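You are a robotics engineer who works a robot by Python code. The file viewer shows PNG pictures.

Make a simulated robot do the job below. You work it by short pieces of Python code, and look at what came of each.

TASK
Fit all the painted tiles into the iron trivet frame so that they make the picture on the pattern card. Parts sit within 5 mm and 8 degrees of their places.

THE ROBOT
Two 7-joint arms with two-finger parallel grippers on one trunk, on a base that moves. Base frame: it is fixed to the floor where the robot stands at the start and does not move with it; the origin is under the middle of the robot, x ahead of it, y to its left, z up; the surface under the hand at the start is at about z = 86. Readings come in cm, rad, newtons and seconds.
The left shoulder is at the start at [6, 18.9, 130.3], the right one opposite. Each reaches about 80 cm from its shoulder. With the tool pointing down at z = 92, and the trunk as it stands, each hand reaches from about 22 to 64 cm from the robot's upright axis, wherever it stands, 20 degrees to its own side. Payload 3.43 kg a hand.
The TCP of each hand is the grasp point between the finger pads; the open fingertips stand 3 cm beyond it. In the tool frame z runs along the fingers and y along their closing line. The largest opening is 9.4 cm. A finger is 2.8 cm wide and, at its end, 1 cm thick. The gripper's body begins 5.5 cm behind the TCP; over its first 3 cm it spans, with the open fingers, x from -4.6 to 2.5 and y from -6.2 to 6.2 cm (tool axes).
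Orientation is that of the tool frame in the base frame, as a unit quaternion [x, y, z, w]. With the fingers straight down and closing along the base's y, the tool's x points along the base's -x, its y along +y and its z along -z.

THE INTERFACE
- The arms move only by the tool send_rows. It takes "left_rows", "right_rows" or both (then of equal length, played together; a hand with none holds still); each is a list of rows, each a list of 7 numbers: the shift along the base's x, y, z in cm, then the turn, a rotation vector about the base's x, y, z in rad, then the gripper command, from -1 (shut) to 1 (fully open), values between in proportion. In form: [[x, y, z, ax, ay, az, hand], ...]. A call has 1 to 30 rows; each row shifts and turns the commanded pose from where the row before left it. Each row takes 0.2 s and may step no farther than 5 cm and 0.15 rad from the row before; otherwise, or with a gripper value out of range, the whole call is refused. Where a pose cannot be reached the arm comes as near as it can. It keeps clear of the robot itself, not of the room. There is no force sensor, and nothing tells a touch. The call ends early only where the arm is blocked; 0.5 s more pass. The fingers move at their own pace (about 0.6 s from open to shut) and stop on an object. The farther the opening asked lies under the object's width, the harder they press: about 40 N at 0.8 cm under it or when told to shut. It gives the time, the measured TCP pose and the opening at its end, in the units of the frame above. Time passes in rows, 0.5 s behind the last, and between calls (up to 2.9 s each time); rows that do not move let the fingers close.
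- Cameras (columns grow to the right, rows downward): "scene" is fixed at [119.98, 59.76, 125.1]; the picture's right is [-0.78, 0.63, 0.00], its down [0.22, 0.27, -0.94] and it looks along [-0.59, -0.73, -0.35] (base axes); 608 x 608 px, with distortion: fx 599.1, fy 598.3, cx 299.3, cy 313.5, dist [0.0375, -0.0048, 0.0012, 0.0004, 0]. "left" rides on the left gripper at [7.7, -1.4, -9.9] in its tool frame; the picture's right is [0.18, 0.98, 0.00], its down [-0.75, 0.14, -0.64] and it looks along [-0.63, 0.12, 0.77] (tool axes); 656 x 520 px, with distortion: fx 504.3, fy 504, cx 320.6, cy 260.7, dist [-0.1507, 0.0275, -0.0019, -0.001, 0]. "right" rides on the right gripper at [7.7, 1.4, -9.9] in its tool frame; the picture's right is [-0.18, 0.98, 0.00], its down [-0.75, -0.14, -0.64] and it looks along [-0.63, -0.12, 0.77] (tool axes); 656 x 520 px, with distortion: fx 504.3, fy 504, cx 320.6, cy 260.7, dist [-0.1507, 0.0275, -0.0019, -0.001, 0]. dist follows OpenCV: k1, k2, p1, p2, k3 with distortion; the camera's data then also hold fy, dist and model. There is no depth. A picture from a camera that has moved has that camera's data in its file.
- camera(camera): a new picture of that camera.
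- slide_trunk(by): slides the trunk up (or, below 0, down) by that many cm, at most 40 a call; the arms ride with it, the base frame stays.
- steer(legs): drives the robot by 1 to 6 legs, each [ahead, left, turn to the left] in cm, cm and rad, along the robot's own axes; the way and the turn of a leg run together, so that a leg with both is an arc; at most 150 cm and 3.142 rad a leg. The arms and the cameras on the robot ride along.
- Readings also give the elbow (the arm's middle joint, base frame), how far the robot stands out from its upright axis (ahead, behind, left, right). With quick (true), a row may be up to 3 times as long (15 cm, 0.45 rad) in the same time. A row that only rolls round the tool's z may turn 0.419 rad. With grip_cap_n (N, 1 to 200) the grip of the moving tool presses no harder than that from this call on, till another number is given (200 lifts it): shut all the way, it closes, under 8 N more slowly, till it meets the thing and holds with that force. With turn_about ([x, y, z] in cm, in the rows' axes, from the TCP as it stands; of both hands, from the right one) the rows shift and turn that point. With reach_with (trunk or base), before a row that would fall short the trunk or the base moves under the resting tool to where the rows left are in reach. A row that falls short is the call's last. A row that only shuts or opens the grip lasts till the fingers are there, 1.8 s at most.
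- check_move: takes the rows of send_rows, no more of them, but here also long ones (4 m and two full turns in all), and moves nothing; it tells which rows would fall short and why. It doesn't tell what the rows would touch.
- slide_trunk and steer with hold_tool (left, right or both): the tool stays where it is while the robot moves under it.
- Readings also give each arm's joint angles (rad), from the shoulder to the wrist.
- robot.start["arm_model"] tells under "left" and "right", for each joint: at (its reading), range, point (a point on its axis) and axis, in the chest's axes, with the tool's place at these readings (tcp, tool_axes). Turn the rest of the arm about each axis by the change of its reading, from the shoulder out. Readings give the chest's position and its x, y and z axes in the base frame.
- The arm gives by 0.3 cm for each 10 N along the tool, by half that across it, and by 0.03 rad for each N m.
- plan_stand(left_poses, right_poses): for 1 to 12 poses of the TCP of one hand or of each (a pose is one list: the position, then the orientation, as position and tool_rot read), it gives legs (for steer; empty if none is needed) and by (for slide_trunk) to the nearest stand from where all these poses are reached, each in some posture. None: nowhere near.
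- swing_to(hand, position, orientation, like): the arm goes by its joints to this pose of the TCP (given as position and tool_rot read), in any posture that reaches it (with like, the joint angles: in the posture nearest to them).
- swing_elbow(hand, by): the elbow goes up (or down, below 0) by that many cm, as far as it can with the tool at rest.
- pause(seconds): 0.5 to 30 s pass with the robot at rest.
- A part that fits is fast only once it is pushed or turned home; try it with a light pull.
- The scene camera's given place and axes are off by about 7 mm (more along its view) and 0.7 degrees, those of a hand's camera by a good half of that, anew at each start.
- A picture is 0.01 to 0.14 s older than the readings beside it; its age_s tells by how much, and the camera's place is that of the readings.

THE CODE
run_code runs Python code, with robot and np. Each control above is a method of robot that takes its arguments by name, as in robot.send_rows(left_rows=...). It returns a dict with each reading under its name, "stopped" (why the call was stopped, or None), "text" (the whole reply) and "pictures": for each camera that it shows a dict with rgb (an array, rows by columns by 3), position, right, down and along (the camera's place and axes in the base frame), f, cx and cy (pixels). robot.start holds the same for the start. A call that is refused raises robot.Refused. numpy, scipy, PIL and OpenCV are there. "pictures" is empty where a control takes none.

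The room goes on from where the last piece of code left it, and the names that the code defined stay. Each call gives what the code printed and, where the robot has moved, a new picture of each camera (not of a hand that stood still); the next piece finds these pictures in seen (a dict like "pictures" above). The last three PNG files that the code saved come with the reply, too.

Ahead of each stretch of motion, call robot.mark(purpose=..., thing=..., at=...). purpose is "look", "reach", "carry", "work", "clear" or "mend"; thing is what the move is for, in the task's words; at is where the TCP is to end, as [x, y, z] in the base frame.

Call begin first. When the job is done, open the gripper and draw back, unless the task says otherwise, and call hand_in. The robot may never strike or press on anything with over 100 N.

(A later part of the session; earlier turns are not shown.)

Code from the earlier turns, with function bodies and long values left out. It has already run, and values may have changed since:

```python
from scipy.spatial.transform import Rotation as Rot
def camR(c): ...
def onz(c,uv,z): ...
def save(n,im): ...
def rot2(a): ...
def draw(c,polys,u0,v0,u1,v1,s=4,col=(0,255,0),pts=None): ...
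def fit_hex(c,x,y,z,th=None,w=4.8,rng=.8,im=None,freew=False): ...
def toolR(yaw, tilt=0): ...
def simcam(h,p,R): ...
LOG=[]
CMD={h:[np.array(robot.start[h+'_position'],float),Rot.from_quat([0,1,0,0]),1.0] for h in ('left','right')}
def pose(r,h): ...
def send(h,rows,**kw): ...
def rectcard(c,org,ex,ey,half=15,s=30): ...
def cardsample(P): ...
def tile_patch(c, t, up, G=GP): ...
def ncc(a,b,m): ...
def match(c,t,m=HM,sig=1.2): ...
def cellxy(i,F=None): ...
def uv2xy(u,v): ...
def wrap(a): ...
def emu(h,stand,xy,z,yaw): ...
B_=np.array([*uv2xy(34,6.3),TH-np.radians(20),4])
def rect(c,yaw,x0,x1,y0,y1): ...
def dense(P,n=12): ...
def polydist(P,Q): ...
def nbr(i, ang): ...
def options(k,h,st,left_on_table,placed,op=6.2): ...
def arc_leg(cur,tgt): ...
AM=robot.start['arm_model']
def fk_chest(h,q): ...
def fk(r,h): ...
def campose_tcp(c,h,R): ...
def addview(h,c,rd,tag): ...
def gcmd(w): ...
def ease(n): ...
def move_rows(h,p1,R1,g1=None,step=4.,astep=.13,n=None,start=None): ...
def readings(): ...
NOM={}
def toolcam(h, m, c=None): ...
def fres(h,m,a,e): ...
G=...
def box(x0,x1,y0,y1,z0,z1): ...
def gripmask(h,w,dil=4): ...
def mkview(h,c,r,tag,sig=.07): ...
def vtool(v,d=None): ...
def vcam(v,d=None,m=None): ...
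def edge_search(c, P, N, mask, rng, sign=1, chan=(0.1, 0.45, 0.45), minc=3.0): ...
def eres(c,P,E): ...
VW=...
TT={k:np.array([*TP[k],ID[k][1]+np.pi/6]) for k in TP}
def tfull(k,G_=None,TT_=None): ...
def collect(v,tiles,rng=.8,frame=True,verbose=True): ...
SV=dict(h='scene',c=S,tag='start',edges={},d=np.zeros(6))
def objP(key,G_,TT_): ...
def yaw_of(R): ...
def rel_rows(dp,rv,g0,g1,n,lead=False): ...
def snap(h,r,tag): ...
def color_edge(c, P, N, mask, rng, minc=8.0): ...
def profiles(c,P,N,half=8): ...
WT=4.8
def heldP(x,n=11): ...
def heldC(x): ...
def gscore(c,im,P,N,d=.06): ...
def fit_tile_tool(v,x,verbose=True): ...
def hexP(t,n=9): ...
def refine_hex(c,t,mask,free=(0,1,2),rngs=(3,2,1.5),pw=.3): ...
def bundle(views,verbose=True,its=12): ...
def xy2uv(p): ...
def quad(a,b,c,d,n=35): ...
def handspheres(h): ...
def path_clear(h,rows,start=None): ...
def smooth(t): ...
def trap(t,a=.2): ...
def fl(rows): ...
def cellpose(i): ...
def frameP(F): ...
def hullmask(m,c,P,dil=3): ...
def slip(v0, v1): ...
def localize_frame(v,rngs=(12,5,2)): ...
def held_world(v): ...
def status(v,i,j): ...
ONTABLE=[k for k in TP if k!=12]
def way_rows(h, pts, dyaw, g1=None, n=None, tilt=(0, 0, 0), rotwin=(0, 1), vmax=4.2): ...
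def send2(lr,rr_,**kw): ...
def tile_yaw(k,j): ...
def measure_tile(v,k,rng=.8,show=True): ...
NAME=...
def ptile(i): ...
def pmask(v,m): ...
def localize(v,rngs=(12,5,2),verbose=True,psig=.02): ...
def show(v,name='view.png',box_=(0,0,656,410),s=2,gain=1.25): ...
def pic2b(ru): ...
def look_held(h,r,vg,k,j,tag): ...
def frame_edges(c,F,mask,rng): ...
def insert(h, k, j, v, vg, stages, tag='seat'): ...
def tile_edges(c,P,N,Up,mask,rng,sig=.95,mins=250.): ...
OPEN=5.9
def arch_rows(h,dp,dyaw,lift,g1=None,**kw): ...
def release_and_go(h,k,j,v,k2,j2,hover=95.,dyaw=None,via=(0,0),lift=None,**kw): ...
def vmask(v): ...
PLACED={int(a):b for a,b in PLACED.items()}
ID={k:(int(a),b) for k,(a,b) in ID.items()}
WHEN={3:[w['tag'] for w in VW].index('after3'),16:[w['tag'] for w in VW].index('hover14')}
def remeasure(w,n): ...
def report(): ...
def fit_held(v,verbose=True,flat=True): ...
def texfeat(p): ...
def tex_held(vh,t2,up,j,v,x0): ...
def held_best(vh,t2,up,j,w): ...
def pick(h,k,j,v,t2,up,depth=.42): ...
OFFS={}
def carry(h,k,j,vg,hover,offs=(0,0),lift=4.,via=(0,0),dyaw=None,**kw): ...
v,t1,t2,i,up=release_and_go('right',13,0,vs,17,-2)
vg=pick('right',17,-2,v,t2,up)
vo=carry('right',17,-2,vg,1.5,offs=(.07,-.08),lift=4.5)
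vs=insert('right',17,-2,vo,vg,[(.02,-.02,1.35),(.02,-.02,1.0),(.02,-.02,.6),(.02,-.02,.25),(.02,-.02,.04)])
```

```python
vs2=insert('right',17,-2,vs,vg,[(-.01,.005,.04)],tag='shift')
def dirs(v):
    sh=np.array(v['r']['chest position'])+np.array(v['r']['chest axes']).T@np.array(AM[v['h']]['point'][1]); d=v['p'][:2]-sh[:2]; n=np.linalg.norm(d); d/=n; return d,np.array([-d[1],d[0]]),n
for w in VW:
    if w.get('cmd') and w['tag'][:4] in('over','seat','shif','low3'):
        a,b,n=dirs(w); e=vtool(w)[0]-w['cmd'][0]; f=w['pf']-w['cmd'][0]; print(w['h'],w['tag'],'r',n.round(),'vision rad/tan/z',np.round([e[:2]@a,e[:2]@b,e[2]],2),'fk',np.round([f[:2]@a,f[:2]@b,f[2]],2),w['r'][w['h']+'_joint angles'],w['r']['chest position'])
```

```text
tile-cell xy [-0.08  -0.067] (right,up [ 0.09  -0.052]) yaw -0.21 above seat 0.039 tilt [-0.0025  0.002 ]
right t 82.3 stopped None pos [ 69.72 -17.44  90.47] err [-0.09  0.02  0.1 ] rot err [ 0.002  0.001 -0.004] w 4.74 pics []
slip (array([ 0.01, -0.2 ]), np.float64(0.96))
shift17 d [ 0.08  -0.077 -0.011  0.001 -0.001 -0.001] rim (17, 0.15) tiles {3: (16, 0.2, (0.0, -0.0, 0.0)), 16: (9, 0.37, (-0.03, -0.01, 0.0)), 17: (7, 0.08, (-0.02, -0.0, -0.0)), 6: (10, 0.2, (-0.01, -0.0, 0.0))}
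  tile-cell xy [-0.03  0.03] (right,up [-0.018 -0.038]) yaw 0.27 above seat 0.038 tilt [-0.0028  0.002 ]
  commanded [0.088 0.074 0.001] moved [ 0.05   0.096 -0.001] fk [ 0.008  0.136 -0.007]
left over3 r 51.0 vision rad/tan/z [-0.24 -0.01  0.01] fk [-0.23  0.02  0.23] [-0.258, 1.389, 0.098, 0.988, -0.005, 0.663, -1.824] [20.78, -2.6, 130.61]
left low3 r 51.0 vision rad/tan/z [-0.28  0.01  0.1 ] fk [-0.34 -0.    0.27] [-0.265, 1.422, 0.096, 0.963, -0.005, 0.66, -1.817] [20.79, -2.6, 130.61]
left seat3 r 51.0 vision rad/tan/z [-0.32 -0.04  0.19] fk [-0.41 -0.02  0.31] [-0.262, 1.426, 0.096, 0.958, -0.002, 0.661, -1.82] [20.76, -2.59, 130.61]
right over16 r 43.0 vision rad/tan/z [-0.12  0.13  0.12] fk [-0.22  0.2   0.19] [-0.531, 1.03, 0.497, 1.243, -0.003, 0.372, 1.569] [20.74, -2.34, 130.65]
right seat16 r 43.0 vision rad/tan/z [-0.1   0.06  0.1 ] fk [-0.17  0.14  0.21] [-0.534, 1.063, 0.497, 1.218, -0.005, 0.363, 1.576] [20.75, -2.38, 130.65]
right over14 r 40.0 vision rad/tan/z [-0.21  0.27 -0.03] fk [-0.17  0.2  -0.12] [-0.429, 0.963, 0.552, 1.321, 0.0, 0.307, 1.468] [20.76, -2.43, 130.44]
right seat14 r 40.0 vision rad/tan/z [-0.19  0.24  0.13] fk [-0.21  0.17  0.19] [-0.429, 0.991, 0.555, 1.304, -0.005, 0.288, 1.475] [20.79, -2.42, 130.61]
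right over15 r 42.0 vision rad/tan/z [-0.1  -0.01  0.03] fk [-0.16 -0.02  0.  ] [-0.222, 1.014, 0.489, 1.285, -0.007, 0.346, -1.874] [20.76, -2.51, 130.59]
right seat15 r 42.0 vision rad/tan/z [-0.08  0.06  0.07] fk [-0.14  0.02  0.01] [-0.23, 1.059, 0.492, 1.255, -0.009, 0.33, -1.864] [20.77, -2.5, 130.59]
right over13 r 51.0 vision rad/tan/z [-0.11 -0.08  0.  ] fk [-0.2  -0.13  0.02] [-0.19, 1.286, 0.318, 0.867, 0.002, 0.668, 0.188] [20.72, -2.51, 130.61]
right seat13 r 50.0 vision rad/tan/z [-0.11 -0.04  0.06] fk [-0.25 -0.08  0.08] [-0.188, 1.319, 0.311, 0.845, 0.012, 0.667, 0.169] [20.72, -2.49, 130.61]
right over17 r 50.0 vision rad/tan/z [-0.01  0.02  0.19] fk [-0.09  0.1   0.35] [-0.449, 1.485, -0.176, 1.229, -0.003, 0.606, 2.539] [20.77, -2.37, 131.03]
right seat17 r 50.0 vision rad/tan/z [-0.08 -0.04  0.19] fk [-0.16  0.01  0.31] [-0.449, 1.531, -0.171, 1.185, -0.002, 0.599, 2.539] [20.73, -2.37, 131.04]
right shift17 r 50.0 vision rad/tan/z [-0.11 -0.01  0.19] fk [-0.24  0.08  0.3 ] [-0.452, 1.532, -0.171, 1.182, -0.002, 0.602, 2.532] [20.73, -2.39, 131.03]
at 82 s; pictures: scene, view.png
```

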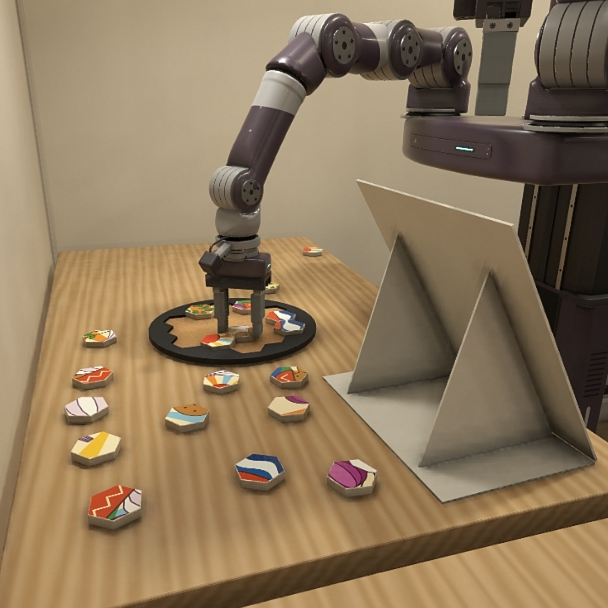

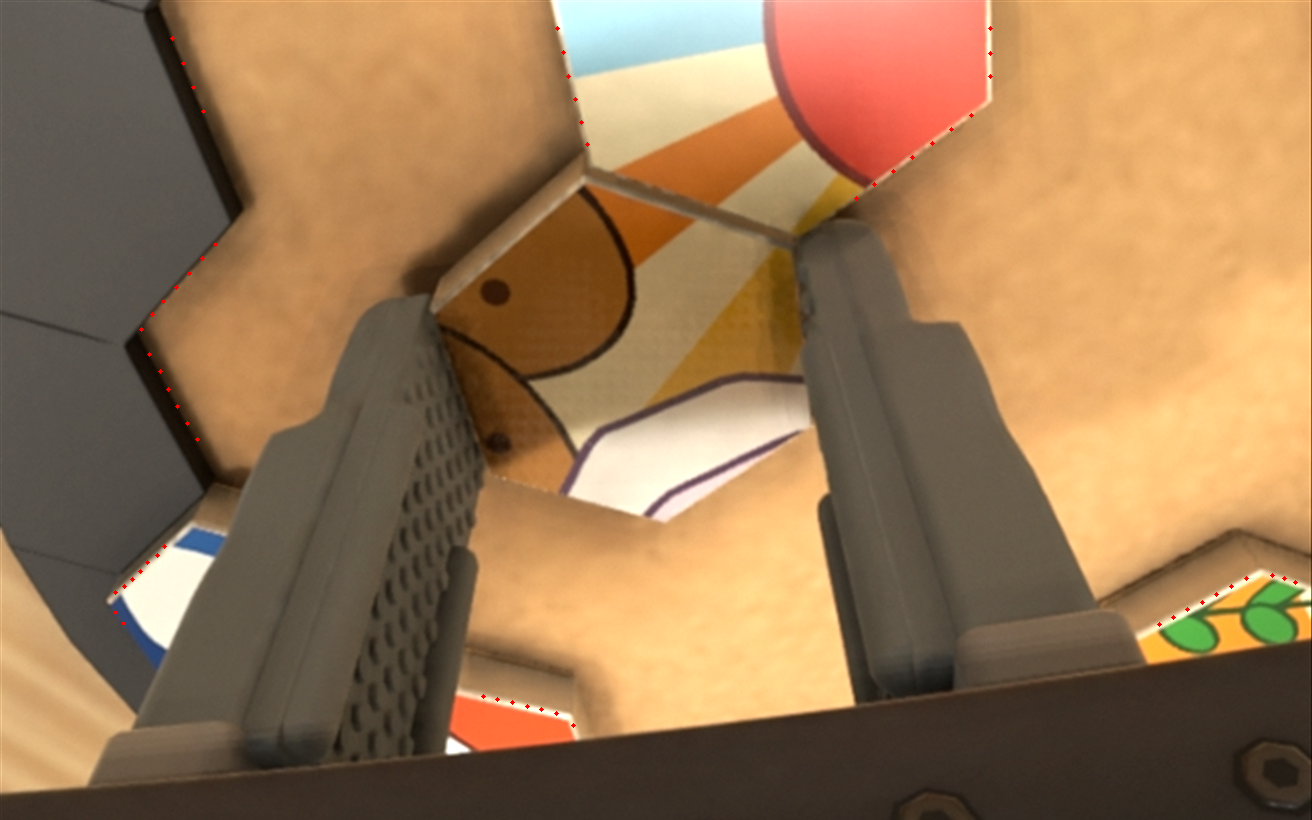

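```python
def absorb():
    for w in VW:
        for i,(t,E,e) in w.get('pt',{}).items():
            if e<.4 and not w.get('old'): w['edges'][('p',int(i))]=E
absorb(); bundle([SV]+[w for w in VW if w['edges']]); report(); status(vs2,8,-2)
Sc=vcam(SV); sc=dict(Sc); sc['rgb']=robot.camera(camera='scene')['pictures']['scene']['rgb']
t19,s_=fit_hex(sc,*onz(Sc,[(312.5,250)],G['tile'][1])[0,:2],G['tile'][1],w=4.75); print(t19,s_); TT[19][:2]=t19[:2]
for k in (4,5,6,11):
    t,s_=fit_hex(Sc,*TT[k][:2],G['tile'][1],w=4.75,th=TT[k][2]); print(k,t.round(2),TT[k].round(2))
    if k==6: TT[k][:2]=t[:2]
r=vs2['r']; C=np.array(r['chest axes']); cp=np.array(r['chest position'])
def chestpts(x1,y1,rad,z): 
    a=np.linspace(0,np.pi/2,8); q=np.c_[x1-rad+rad*np.cos(a),y1-rad+rad*np.sin(a)]; q=np.vstack([[[-8,-y1]],(q*[1,-1])[::-1],q,[[-8,y1]]]); return np.c_[q,np.full(len(q),z)]@C+cp
save('a.png',draw(sc,[chestpts(14,26.7,8,-11),chestpts(14,26.7,8,-19),np.array([[-8,10.4,-44],[-8,-10.4,-44]])@C+cp],380,60,608,330,4))
```

```text
left [ 0.1276  0.161   0.2282 -0.0022  0.     -0.004 ] +- [0.0271 0.0159 0.0364 0.0008 0.0009 0.0009]
right [-0.75    0.1453  0.7007  0.0029  0.0013  0.0049] +- [0.0237 0.0166 0.034  0.0009 0.001  0.0009]
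scene [-0.4507 -0.686  -0.2961  0.0053  0.0093  0.0002] +- [0.1849 0.1475 0.129  0.001  0.0009 0.0017]
fing [1.3618 0.0888] +- [0.0063 0.0117]
tile [ 4.7929 87.1608] +- [0.0067 0.0405]
frame [ 67.9684 -22.1251  -0.3484   4.8855   0.0045  87.2776  86.8135] +- [0.0177 0.0189 0.0008 0.0058 0.0083 0.0328 0.0339]
ptop [87.9857] +- [0.0343]
edge mad 0.107 prior chi2 48.8 209 it 3
c3: right -0.028 up -0.016 turn 0.29 | c16: right -0.041 up -0.025 turn 0.09 | c17: right -0.001 up -0.048 turn 0.11 | c15: right 0.013 up -0.008 turn 0.15 | c6: right 0.048 up 0.035 turn 1.07 | 
  tile-cell xy [-0.026  0.042] (right,up [-0.03  -0.039]) yaw 0.28 above seat 0.041 tilt [-0.0033  0.0003]
[ 23.25867232 -54.12082122   0.23987312   4.75        87.16075758] 5.362464756029106
4 [ 93.95 -18.03  -0.77   4.75  87.16] [ 93.91 -18.26  -0.8 ]
5 [ 87.76 -31.09   0.87   4.75  87.16] [ 87.68 -31.32   0.89]
6 [88.53 14.49  0.71  4.75 87.16] [88.99 14.49  0.71]
11 [72.27 -1.23  3.17  4.75 87.16] [72.07 -1.31  3.14]
at 82 s; pictures: a.png
```

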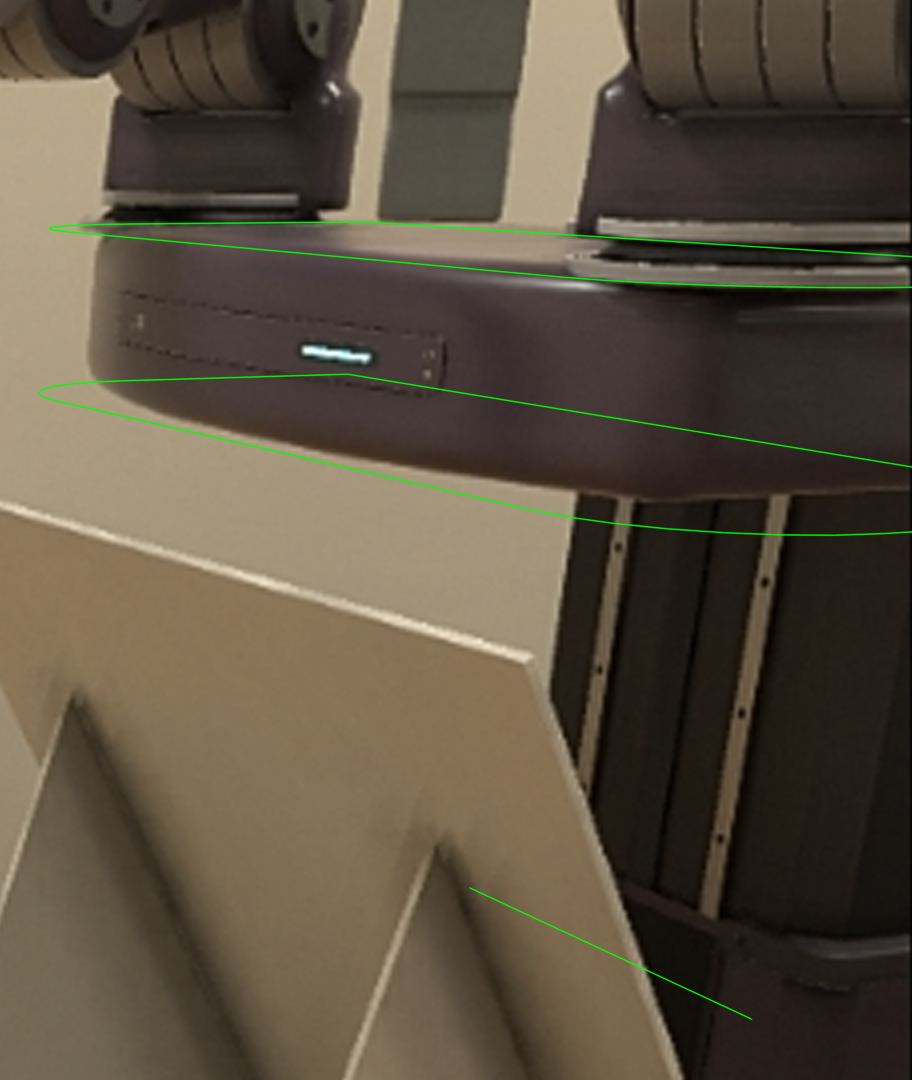

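```python
h='right'; v=vs2; q,Rw=held_world(v); p,R=vtool(v)
cur=np.array(v['r']['robot x, y, heading']); B_[3]=3
rel=rot2(-B_[2])@(TT[18][:2]-B_[:2]); tg=np.r_[cur[:2]+rot2(cur[2])@rel,93.5]; yg=tile_yaw(18,0)-(B_[2]-cur[2]); dy=wrap(yg-yaw_of(R)); print(tg,np.degrees(dy))
go=gcmd(OPEN); first=[[0,0,0,0,0,0,go],[0,0,.8,0,0,0,go]]; CMD[h][2]=go
d=tg-p-[0,0,.8]; rows=arch_rows(h,d,dy,3.); chk=robot.check_move(right_rows=fl(first+rows))['text']; print(chk); assert chk.startswith('every')
robot.mark(purpose='clear',thing=NAME[17],at=[float(a) for a in p+[0,0,.8]]); send(h,first)
TT[('p',8)]=np.r_[q[:2],G['frame'][2]+np.pi/6+wrap(yaw_of(Rw)-G['frame'][2]+2*np.pi/3)]; PLACED[8]=17; ONTABLE.remove(17); WHEN[8]=len(VW)
robot.mark(purpose='reach',thing=NAME[18],at=[float(a) for a in np.r_[TT[18][:2],96.5]]); send(h,rows)
r=robot.slide_trunk(by=3); print(r['stopped'],r['chest position'],r['right_position'],r['left_position'])
leg=arc_leg(np.array(r['robot x, y, heading']),B_); print(leg)
r=robot.steer(legs=[leg]); LOG.append(r); print(r['text'])
```

```text
[ 46.32395779 -26.37894026  93.5       ] 17.19575993061732
every row is in reach
right t 83.4 stopped None pos [ 69.87 -17.4   91.19] err [0.06 0.06 0.02] rot err [ 0.002  0.001 -0.002] w 5.97 pics []
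right t 85.8 stopped None pos [ 46.3  -26.36  93.35] err [-0.16  0.03  0.04] rot err [-0.     0.006 -0.003] w 5.97 pics []
None [20.72, -2.41, 133.35] [46.25, -26.34, 96.37] [63.04, 20.25, 128.7]
[13.365034249173123, 3.911767631414417, -0.3431317007977319]
time: 88.9
left_position: [81.56, 1.03, 128.89]
left_tool_rot: [0.605, 0.796, -0.002, 0.0]
left_gripper_width: 6.43
left_joint angles: [0.592, -0.038, 0.335, 1.943, 0.005, 0.902, -1.19]
left_elbow: [58.23, 3.64, 163.4]
right_position: [50.17, -37.11, 96.23]
right_tool_rot: [0.947, 0.323, -0.004, -0.002]
right_gripper_width: 5.97
right_joint angles: [-0.206, 1.023, 0.192, 2.149, 0.014, -0.216, 1.974]
right_elbow: [52.11, -38.04, 143.98]
trunk travel left (down, up): [-90.7, 8.3]
robot x, y, heading: [34.07, -6.02, -0.702]
stands out: [41.8, 25.1, 41.5, 26.6]
chest position: [34.16, -5.84, 133.44]
chest axes: [[0.7619, -0.6477, -0.0019], [0.6477, 0.7619, -0.0007], [0.0018, -0.0007, 1.0]]
at 89 s; pictures: scene, right, left
```

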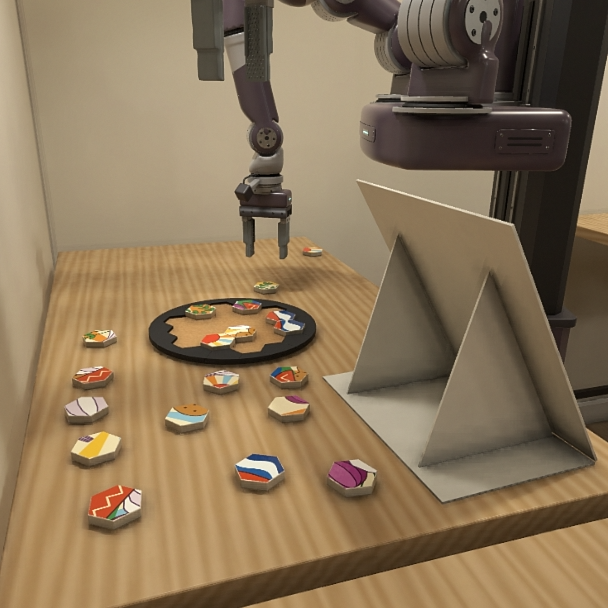

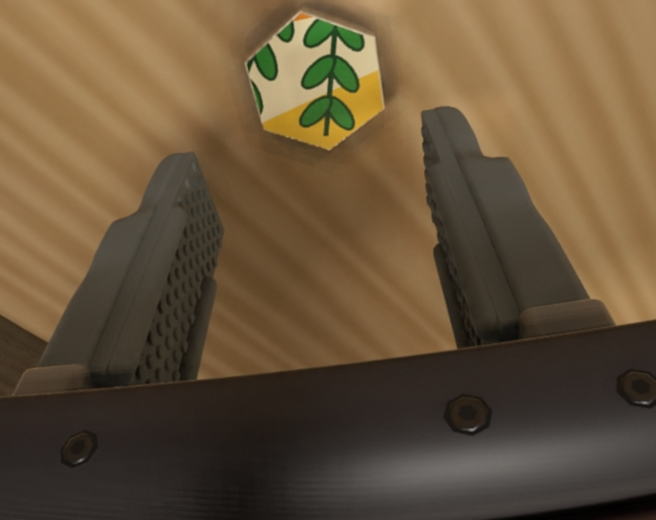

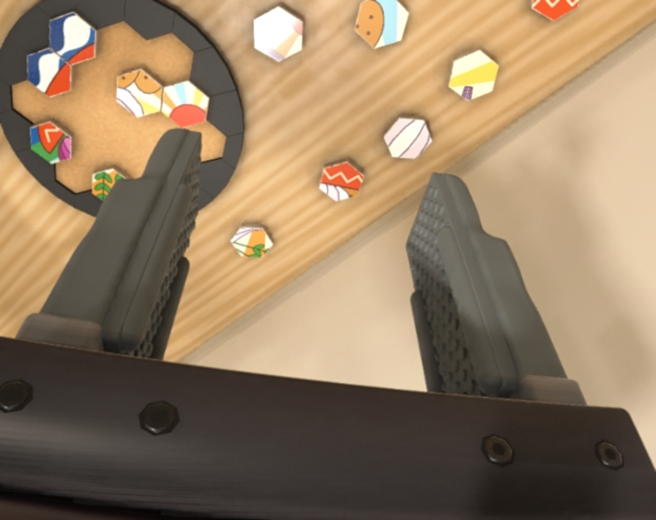

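```python
def snap_rest(h,r,tag):
    c=robot.camera(camera=h)['pictures'][h]; v=mkview(h,c,r,tag,.12); Rc=Rot.from_matrix(camR(c).T@NOM[h][1]); pc=campose_tcp(c,h,v['R']); print(h,'reading',r[h+'_position'],'fk',v['pf'].round(2),'camera',pc.round(2))
    v['p']=(v['p']+pc)/2; CMD[h][0]=v['p'].copy(); CMD[h][1]=v['R']; v['cmd']=(CMD[h][0].copy(),CMD[h][1]); VW.append(v); return v
vl=snap_rest('left',r,'B'); v=snap_rest('right',r,'hover18'); OFFS={}
B_=np.r_[r['robot x, y, heading'],3]
localize(vl); collect(vl,[2,3,4,5,7,8],rng=.5,frame=False)
t1,t2,i,up=measure_tile(v,18)
assert i==2 and abs(wrap(up-tile_yaw(18,0)))<.2
vg=pick('right',18,0,v,t2,up)
vo=carry('right',18,0,vg,1.7,offs=(-.12,.0),lift=4.5)
```

```text
left reading [81.56, 1.03, 128.89] fk [ 81.42   1.24 128.89] camera [ 81.53   1.02 128.63]
right reading [50.17, -37.11, 96.23] fk [ 50.03 -36.94  96.37] camera [ 50.09 -36.89  96.37]
B d [-0.029  0.033  0.15   0.001 -0.001 -0.001] rim (86, 0.05) tiles {3: (46, 0.16, (0.03, 0.02, 0.0)), 16: (51, 0.11, (-0.0, 0.0, 0.0)), 17: (53, 0.21, (-0.01, -0.0, -0.0)), 15: (54, 0.26, (-0.01, 0.02, -0.0)), 6: (17, 0.31, (-0.05, -0.0, 0.0)), 8: (48, 0.35, (-0.03, -0.01, 0.0))}
left B 2 [ 0.09  0.1  -0.    0.04] 54 0.09
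left B 3 [0.1  0.08 0.02 0.01] 51 0.12
left B 4 [ 0.04  0.06 -0.    0.02] 54 0.13
left B 5 [0.11 0.   0.01 0.07] 49 0.34
left B 7 [ 0.07  0.07 -0.01  0.  ] 40 0.08
left B 8 [ 0.02  0.07  0.   -0.01] 54 0.13
t18 at [ 50.21 -36.81] moved [-0.    0.12] mad 0.09 54 | free z [ 50.22 -36.81] 87.18 0.09 | match c 2 0.95 next 0.33 up -142.3 was -142.1
pick [ 0.13  0.13 -6.59] [-0.001 -0.009  0.003] hover fk-cmd [-0.07 -0.    0.02]
right t 91.5 stopped None pos [ 50.3  -37.11  89.76] err [ 0.08 -0.3   0.  ] rot err [-0.001  0.002 -0.001] w 4.75 pics []
held [ 0.013 -0.013  2.64  -0.002 -0.     0.001] [(9, 0.88), (11, -0.04), (11, 0.09), (9, -0.18), (11, 0.01), (10, 0.03)] mad 0.11 score 41.8
  tex [ 0.019 -0.01   2.636 -0.002 -0.     0.001] 0.94
fk moved [ 0.26 -0.08 -6.49]
carry 20 rows, turn 122.0 clear (23.8, 16.7) every row is in reach
right t 96.0 stopped None pos [ 74.22 -29.49  92.22] err [-0.01 -0.19 -0.05] rot err [ 0.002 -0.     0.001] w 4.75 pics []
slip (array([ 0.02, -0.05]), np.float64(0.96))
over18 d [ 0.022 -0.069  0.04   0.    -0.     0.   ] rim (16, 0.05) tiles {6: (33, 0.13, (-0.0, -0.0, -0.01))}
  tile-cell xy [-0.127  0.166] (right,up [-0.113 -0.176]) yaw 0.16 above seat 1.661 tilt [0.0004 0.0017]
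at 96 s; pictures: scene, right, tile.png, held.png, view.png
```

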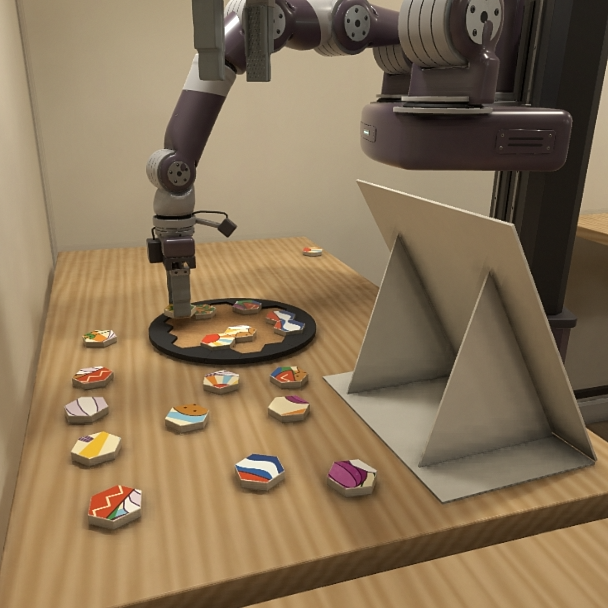

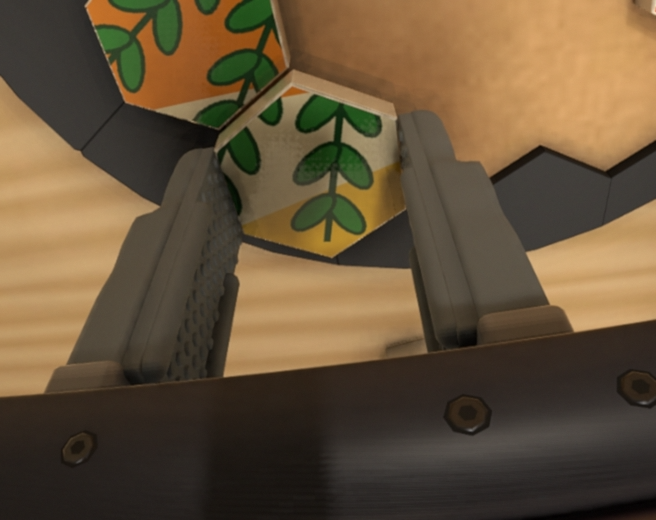

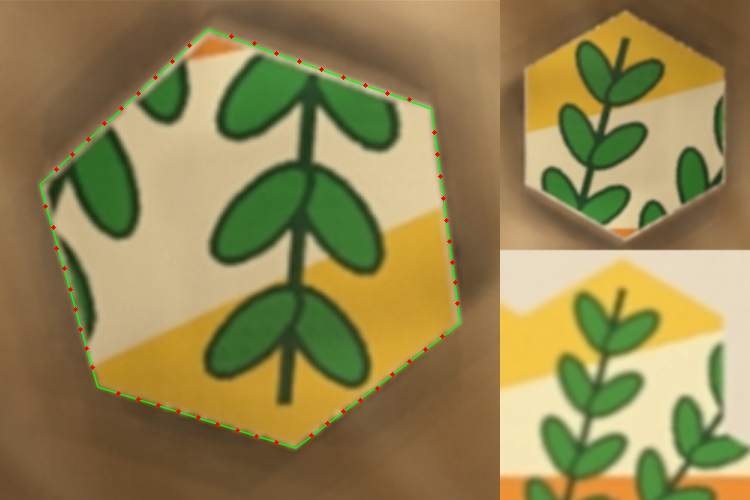

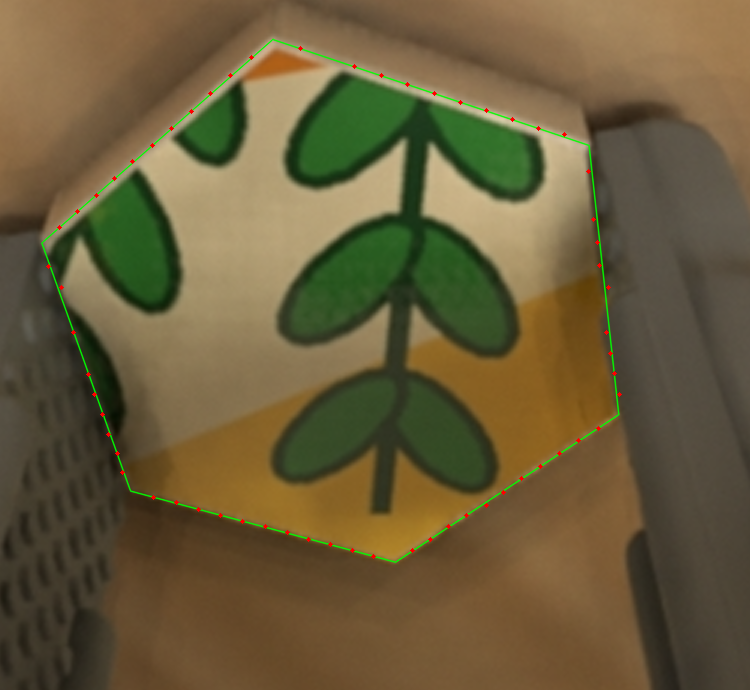

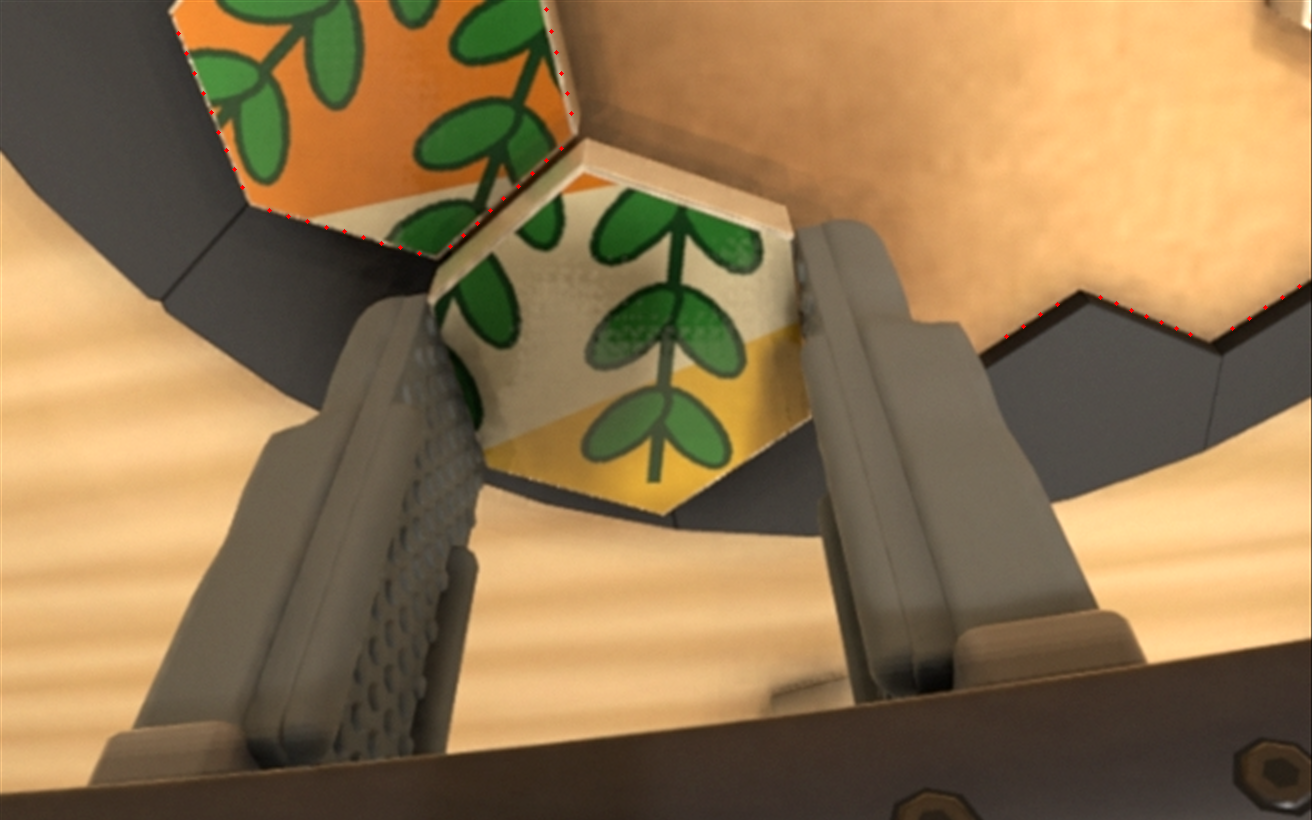

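```python
DN=['R','UR','UL','L','DL','DR']
def b2pic(e): F=G['frame']; return np.array([e@[np.sin(F[2]),-np.cos(F[2])],e@[np.cos(F[2]),np.sin(F[2])]])
def gaps(i,d,turn=0.,v=None):
    out={}
    for k in range(6):
        n=np.array([np.cos(k*np.pi/3),np.sin(k*np.pi/3)]); m=nbr(i,k*np.pi/3)
        if m is None: out[DN[k]+'rim']=(G['frame'][3]-WT)/2+G['frame'][4]-np.dot(d,n)-abs(turn)*1.38
        elif m in PLACED:
            t=v['pt'][m][0] if (v is not None and m in v.get('pt',{})) else TT[('p',m)]
            out[DN[k]+str(m)]=G['frame'][3]-WT+(b2pic(t[:2]-cellpose(m))-d)@n-abs(t[2]-G['frame'][2]-np.pi/6-turn)*1.38
    return out
def pg(i,d,turn=0.,v=None): print('  gaps at',np.round(d,3),{a:round(float(b),3) for a,b in gaps(i,np.array(d),turn,v).items()})
def look_held(h,r,vg,k,j,tag):
    v=snap(h,r,f'{tag}{k}'); v['held']=vg['held'].copy(); s=slip(vg,v); v['slip']=s; print('slip',s); localize(v); e,ey,hz=status(v,ID[k][0],j); pg(ID[k][0],b2pic(e),ey,v); show(v); return v
absorb(); bundle([SV]+[w for w in VW if w['edges']],verbose=False); report()
pg(2,(-.09,0)); pg(2,(-.045,-.045))
vm=insert('right',18,0,vo,vg,[(-.09,.01,1.4),(-.09,.01,1.05),(-.09,.01,.75),(-.04,-.045,.62)],tag='mid')
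```

```text
c3: right -0.028 up -0.016 turn 0.30 | c16: right -0.040 up -0.023 turn 0.11 | c17: right -0.003 up -0.048 turn 0.07 | c15: right -0.008 up -0.037 turn -0.26 | c6: right 0.045 up 0.022 turn 0.33 | c8: right 0.013 up -0.076 turn 1.87 | 
  gaps at [-0.09  0.  ] {'Rrim': 0.133, 'URrim': 0.088, 'ULrim': -0.002, 'DR6': 0.124}
  gaps at [-0.045 -0.045] {'Rrim': 0.088, 'URrim': 0.105, 'ULrim': 0.06, 'DR6': 0.063}
  tile-cell xy [-0.136  0.171] (right,up [-0.114 -0.186]) yaw 0.13 above seat 1.658 tilt [0.0007 0.0018]
right t 97.0 stopped None pos [ 74.48 -29.55  91.1 ] err [ 0.14 -0.14 -0.13] rot err [-0.002  0.     0.003] w 4.75 pics []
slip (array([ 0.04, -0.05]), np.float64(0.97))
mid18 d [-0.014  0.018  0.026 -0.001  0.001  0.   ] rim (13, 0.04) tiles {6: (33, 0.11, (-0.0, -0.0, -0.0))}
  tile-cell xy [0.13  0.144] (right,up [-0.18   0.073]) yaw 0.16 above seat 0.523 tilt [ 0.0005 -0.0044]
  gaps at [-0.18   0.073] {'Rrim': 0.219, 'URrim': 0.066, 'ULrim': -0.114, 'DR6': 0.242}
  commanded [ 0.107 -0.118 -1.038] moved [ 0.266 -0.027 -1.136] fk [ 0.309 -0.09  -1.134]
at 97 s; pictures: scene, right, view.png
```

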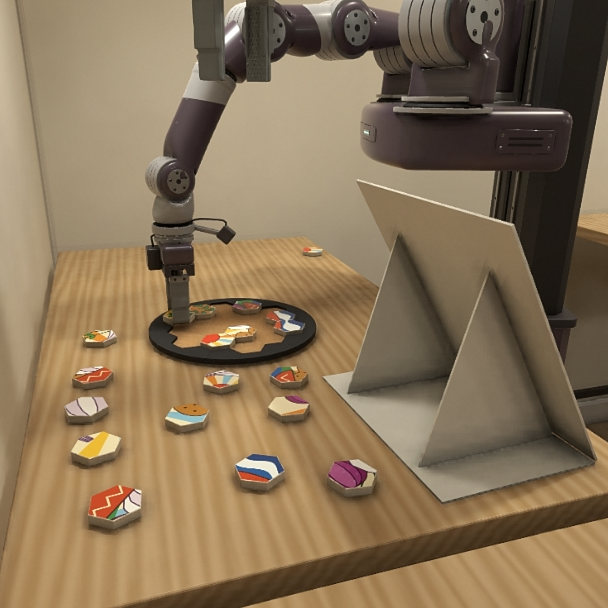

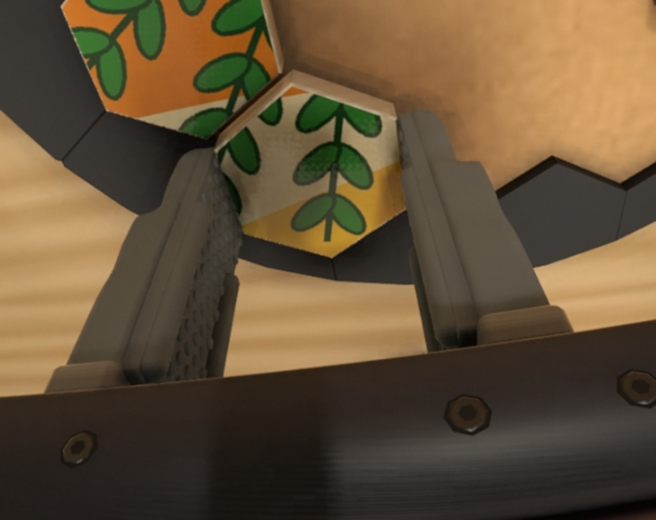

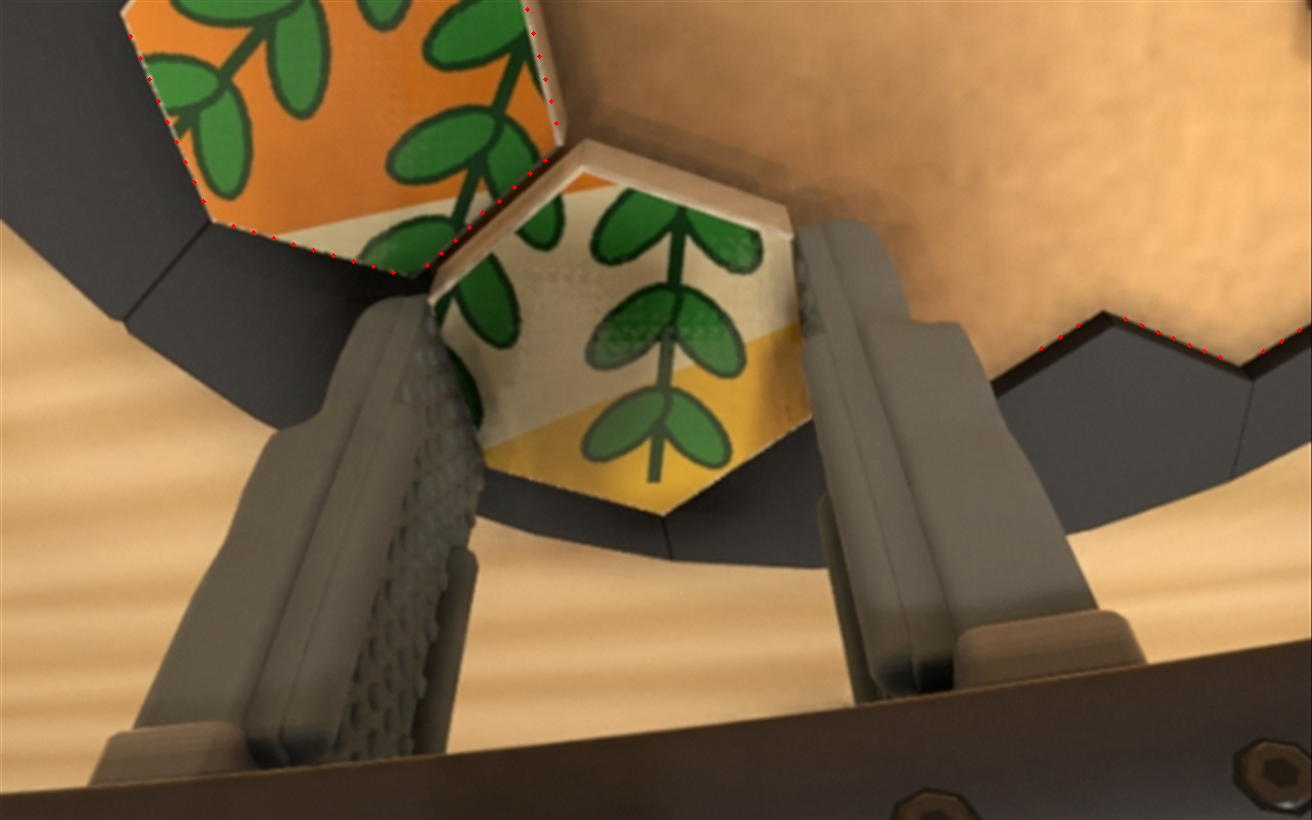

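```python
def relook(v,k,j,c=None):
    h=v['h']; c=robot.camera(camera=h)['pictures'][h] if c is None else c
    w=dict(v); w['c']=c; w['edges']={}; w['d']=v['d'].copy(); w['tag']=v['tag']+'r'; localize(w,rngs=(6,3)); e,ey,hz=status(w,ID[k][0],j); pg(ID[k][0],b2pic(e),ey,w); print('  cam',c['position'],v['c']['position'],c['age_s']); return w
w=relook(vm,18,0,seen['right']); w=relook(vm,18,0)
for w in (vg,vo,vm): print(w['tag'],w['r']['right_joint angles'],w['r']['chest position'],w['r']['chest axes'][2],(w['pf']-w['cmd'][0]).round(2),(vtool(w)[0]-w['cmd'][0]).round(2))
print(dirs(vm))
```

```text
mid18r d [-0.015  0.019  0.027 -0.001  0.     0.   ] rim (13, 0.04) tiles {6: (33, 0.13, (-0.0, -0.0, -0.0))}
  tile-cell xy [0.129 0.145] (right,up [-0.18   0.071]) yaw 0.16 above seat 0.523 tilt [ 0.0006 -0.0043]
  gaps at [-0.18   0.071] {'Rrim': 0.22, 'URrim': 0.068, 'ULrim': -0.113, 'DR6': 0.241}
  cam [ 67.53 -25.39 101.05] [ 67.53 -25.39 101.05] 0.046
mid18r d [-0.015  0.018  0.025 -0.001  0.     0.   ] rim (13, 0.03) tiles {6: (33, 0.14, (-0.0, -0.0, -0.0))}
  tile-cell xy [0.129 0.145] (right,up [-0.18   0.072]) yaw 0.16 above seat 0.522 tilt [ 0.0006 -0.0043]
  gaps at [-0.18   0.072] {'Rrim': 0.22, 'URrim': 0.067, 'ULrim': -0.113, 'DR6': 0.241}
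  cam [ 67.53 -25.39 101.05] [ 67.53 -25.39 101.05] 0.046
grip18 [-0.209, 1.225, 0.225, 1.963, -0.005, -0.274, 1.995] [34.03, -5.9, 133.47] [0.0012, -0.0004, 1.0] [ 0.07 -0.21  0.12] [ 0.08 -0.19  0.06]
over18 [-0.592, 1.442, -0.052, 1.253, 0.007, 0.497, 0.229] [34.21, -5.84, 133.33] [0.002, 0.0, 1.0] [-0.09 -0.07 -0.06] [-0.1  -0.13  0.01]
mid18 [-0.593, 1.485, -0.056, 1.203, -0.005, 0.506, 0.241] [34.21, -5.82, 133.33] [0.002, 0.0001, 1.0] [ 0.11 -0.04 -0.15] [ 0.06 -0.02 -0.09]
(array([ 0.99354929, -0.11340109]), array([0.11340109, 0.99354929]), np.float64(48.21332774475845))
at 97 s; pictures: none, as the robot has not moved
```

```python
vm2=insert('right',18,0,vm,vg,[(-.11,.015,.523),(-.04,-.04,.523)],tag='mid')
w=vm2; print(w['r']['right_joint angles'],(w['pf']-w['cmd'][0]).round(2),(vtool(w)[0]-w['cmd'][0]).round(2))
```

```text
tile-cell xy [0.13  0.144] (right,up [-0.18   0.073]) yaw 0.16 above seat 0.523 tilt [ 0.0005 -0.0044]
right t 97.7 stopped None pos [ 74.26 -29.74  91.11] err [ 0.07 -0.23 -0.12] rot err [-0.001  0.002  0.002] w 4.75 pics []
slip (array([ 0.04, -0.06]), np.float64(0.97))
mid18 d [-0.03   0.005  0.05  -0.001  0.001  0.002] rim (13, 0.09) tiles {6: (24, 0.16, (-0.04, 0.0, -0.0))}
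  tile-cell xy [-0.101  0.015] (right,up [ 0.02 -0.1 ]) yaw -0.07 above seat 0.554 tilt [-0.0014 -0.0042]
  gaps at [ 0.02 -0.1 ] {'Rrim': 0.021, 'URrim': 0.119, 'ULrim': 0.139, 'DR6': 0.024}
  commanded [-0.154 -0.093  0.   ] moved [-0.232 -0.129  0.031] fk [-0.207 -0.126  0.062]
[-0.59, 1.477, -0.052, 1.215, -0.005, 0.499, 0.244] [ 0.06 -0.07 -0.09] [-0.02 -0.06 -0.06]
at 98 s; pictures: scene, view.png
```

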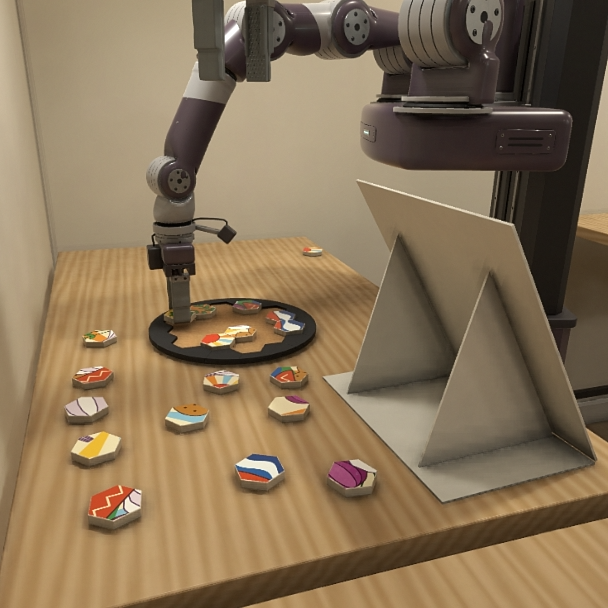

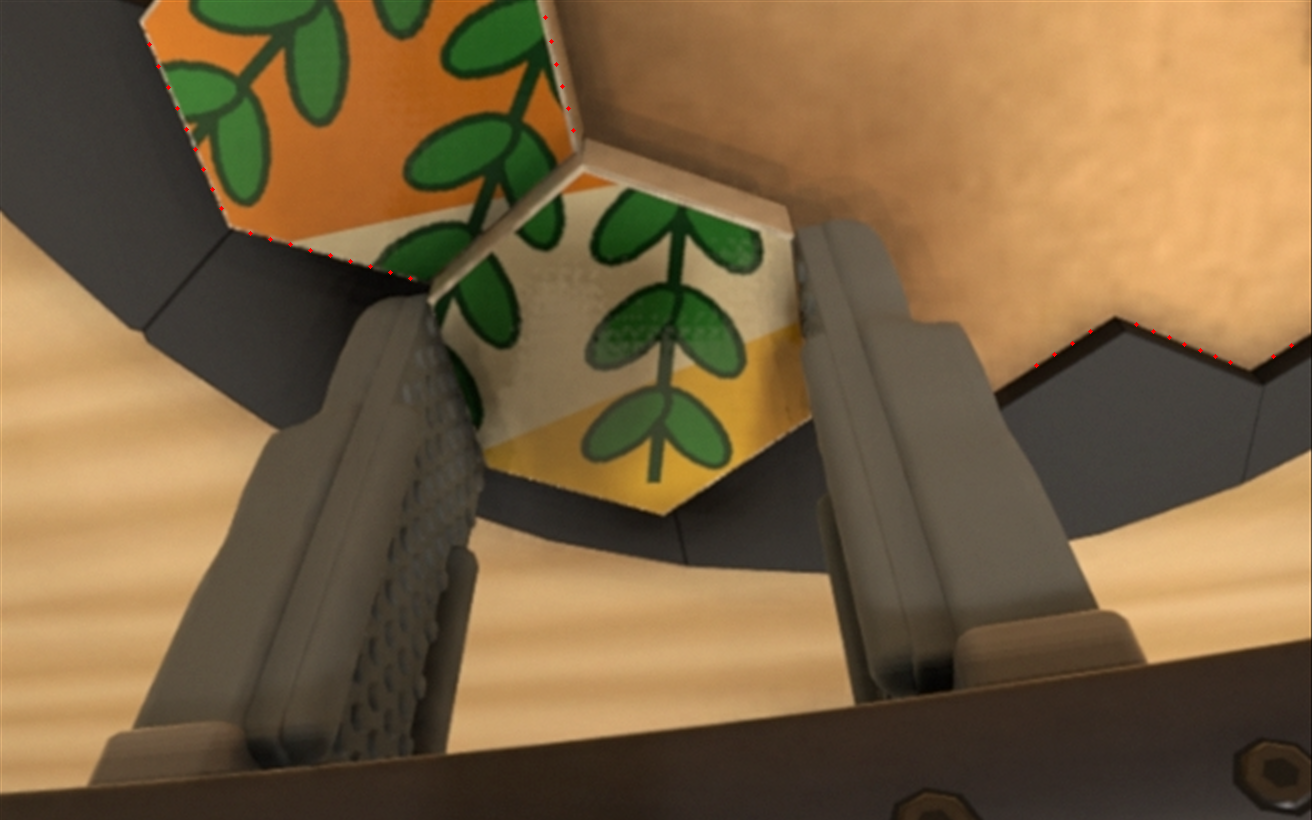

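```python
vs=insert('right',18,0,vm2,vg,[(-.03,-.07,.47),(-.03,-.07,.33),(-.03,-.06,.22),(.0,.0,.14),(.04,.07,.08),(.04,.07,.02)])
w=vs; print(w['r']['right_joint angles'],(w['pf']-w['cmd'][0]).round(2),(vtool(w)[0]-w['cmd'][0]).round(2))
```

```text
tile-cell xy [-0.101  0.015] (right,up [ 0.02 -0.1 ]) yaw -0.07 above seat 0.554 tilt [-0.0014 -0.0042]
right t 99.1 stopped None pos [ 74.39 -29.71  90.55] err [ 0.05 -0.13 -0.15] rot err [-0.001  0.004  0.001] w 4.75 pics []
slip (array([ 0.03, -0.05]), np.float64(0.97))
seat18 d [-0.001 -0.067  0.079 -0.001  0.001  0.002] rim (12, 0.09) tiles {6: (24, 0.15, (-0.06, 0.0, -0.0))}
  tile-cell xy [ 0.063 -0.062] (right,up [0.036 0.08 ]) yaw -0.01 above seat 0.034 tilt [-0.0046 -0.0032]
  gaps at [0.036 0.08 ] {'Rrim': 0.007, 'URrim': -0.045, 'ULrim': -0.008, 'DR6': 0.189}
  commanded [ 0.154 -0.077 -0.534] moved [ 0.164 -0.077 -0.52 ] fk [ 0.09   0.012 -0.572]
[-0.59, 1.501, -0.056, 1.187, -0.003, 0.511, 0.241] [-0.    0.02 -0.13] [ 0.   -0.06 -0.04]
at 99 s; pictures: scene, right, view.png
```

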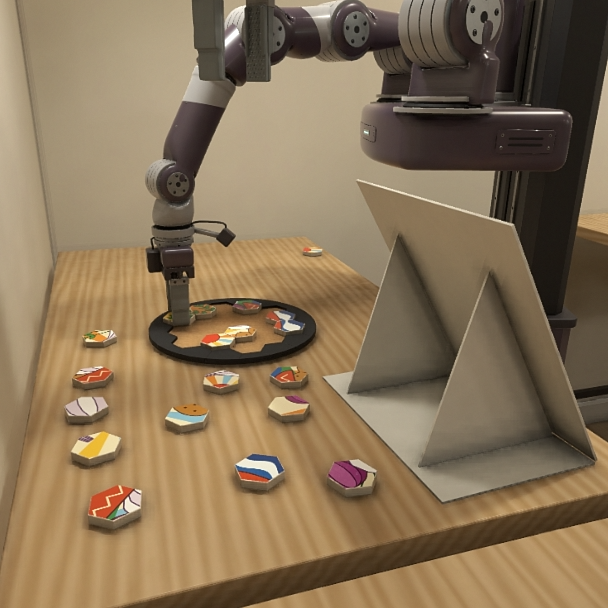

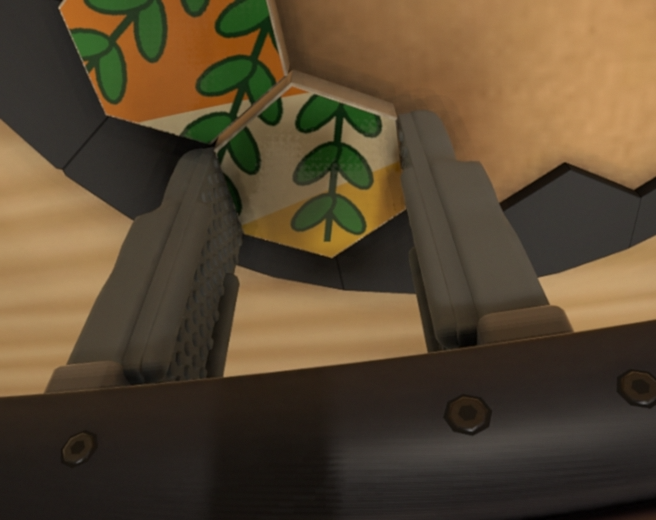

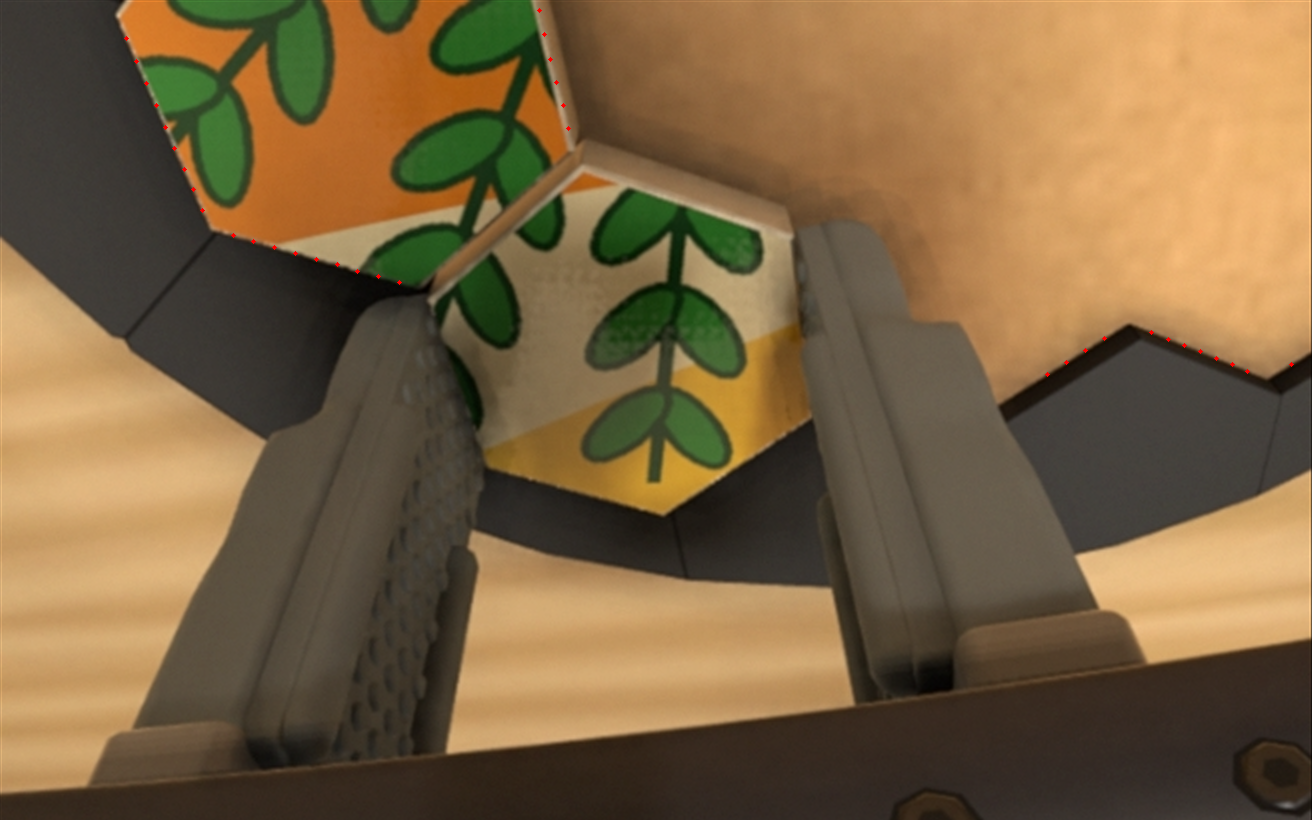

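```python
def moved(i,v):
    n=[id(w) for w in VW].index(id(v))
    for w in VW[:n]: w['edges'].pop(('p',i),None); w.get('pt',{}).pop(i,None)
moved(6,vs); absorb(); bundle([SV]+[w for w in VW if w['edges']],verbose=False); report(); status(vs,2,0)
_mt=measure_tile
def measure_tile(v,k,rng=.8,show=True):
    if k==19:
        t,s=fit_hex(vcam(v),*TT[k][:2],G['tile'][1],w=4.75,rng=1.6); TT[k][:2]=t[:2]; TT[k][2]+=(t[2]-TT[k][2]+np.pi/6)%(np.pi/3)-np.pi/6
    return _mt(v,k,rng,show)
v,t1,t2,i,up=release_and_go('right',18,0,vs,19,2,hover=95.5); WHEN[2]=len(VW)-1
```

```text
c3: right -0.028 up -0.016 turn 0.30 | c16: right -0.039 up -0.024 turn 0.13 | c17: right -0.001 up -0.048 turn 0.08 | c15: right -0.005 up -0.041 turn -0.27 | c6: right 0.029 up -0.054 turn -0.06 | c8: right 0.016 up -0.078 turn 1.87 | 
  tile-cell xy [ 0.062 -0.047] (right,up [0.023 0.075]) yaw -0.13 above seat 0.011 tilt [-0.0036 -0.0026]
go 19 rows, turn -56.0 clear (25.6, 16.5) every row is in reach
right t 100.1 stopped None pos [ 74.42 -29.66  91.55] err [ 0.08 -0.08  0.05] rot err [-0.003  0.005  0.001] w 5.95 pics []
right t 105.0 stopped None pos [ 23.24 -54.    95.44] err [-0.02  0.07 -0.13] rot err [ 0.003 -0.003  0.005] w 5.95 pics []
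t19 at [ 23.43 -53.98] moved [ 0.05 -0.05] mad 0.09 54 | free z [ 23.43 -53.98] 87.19 0.1 | match c 0 0.98 next 0.69 up 163.5 was 163.9
at 105 s; pictures: scene, right, tile.png
```

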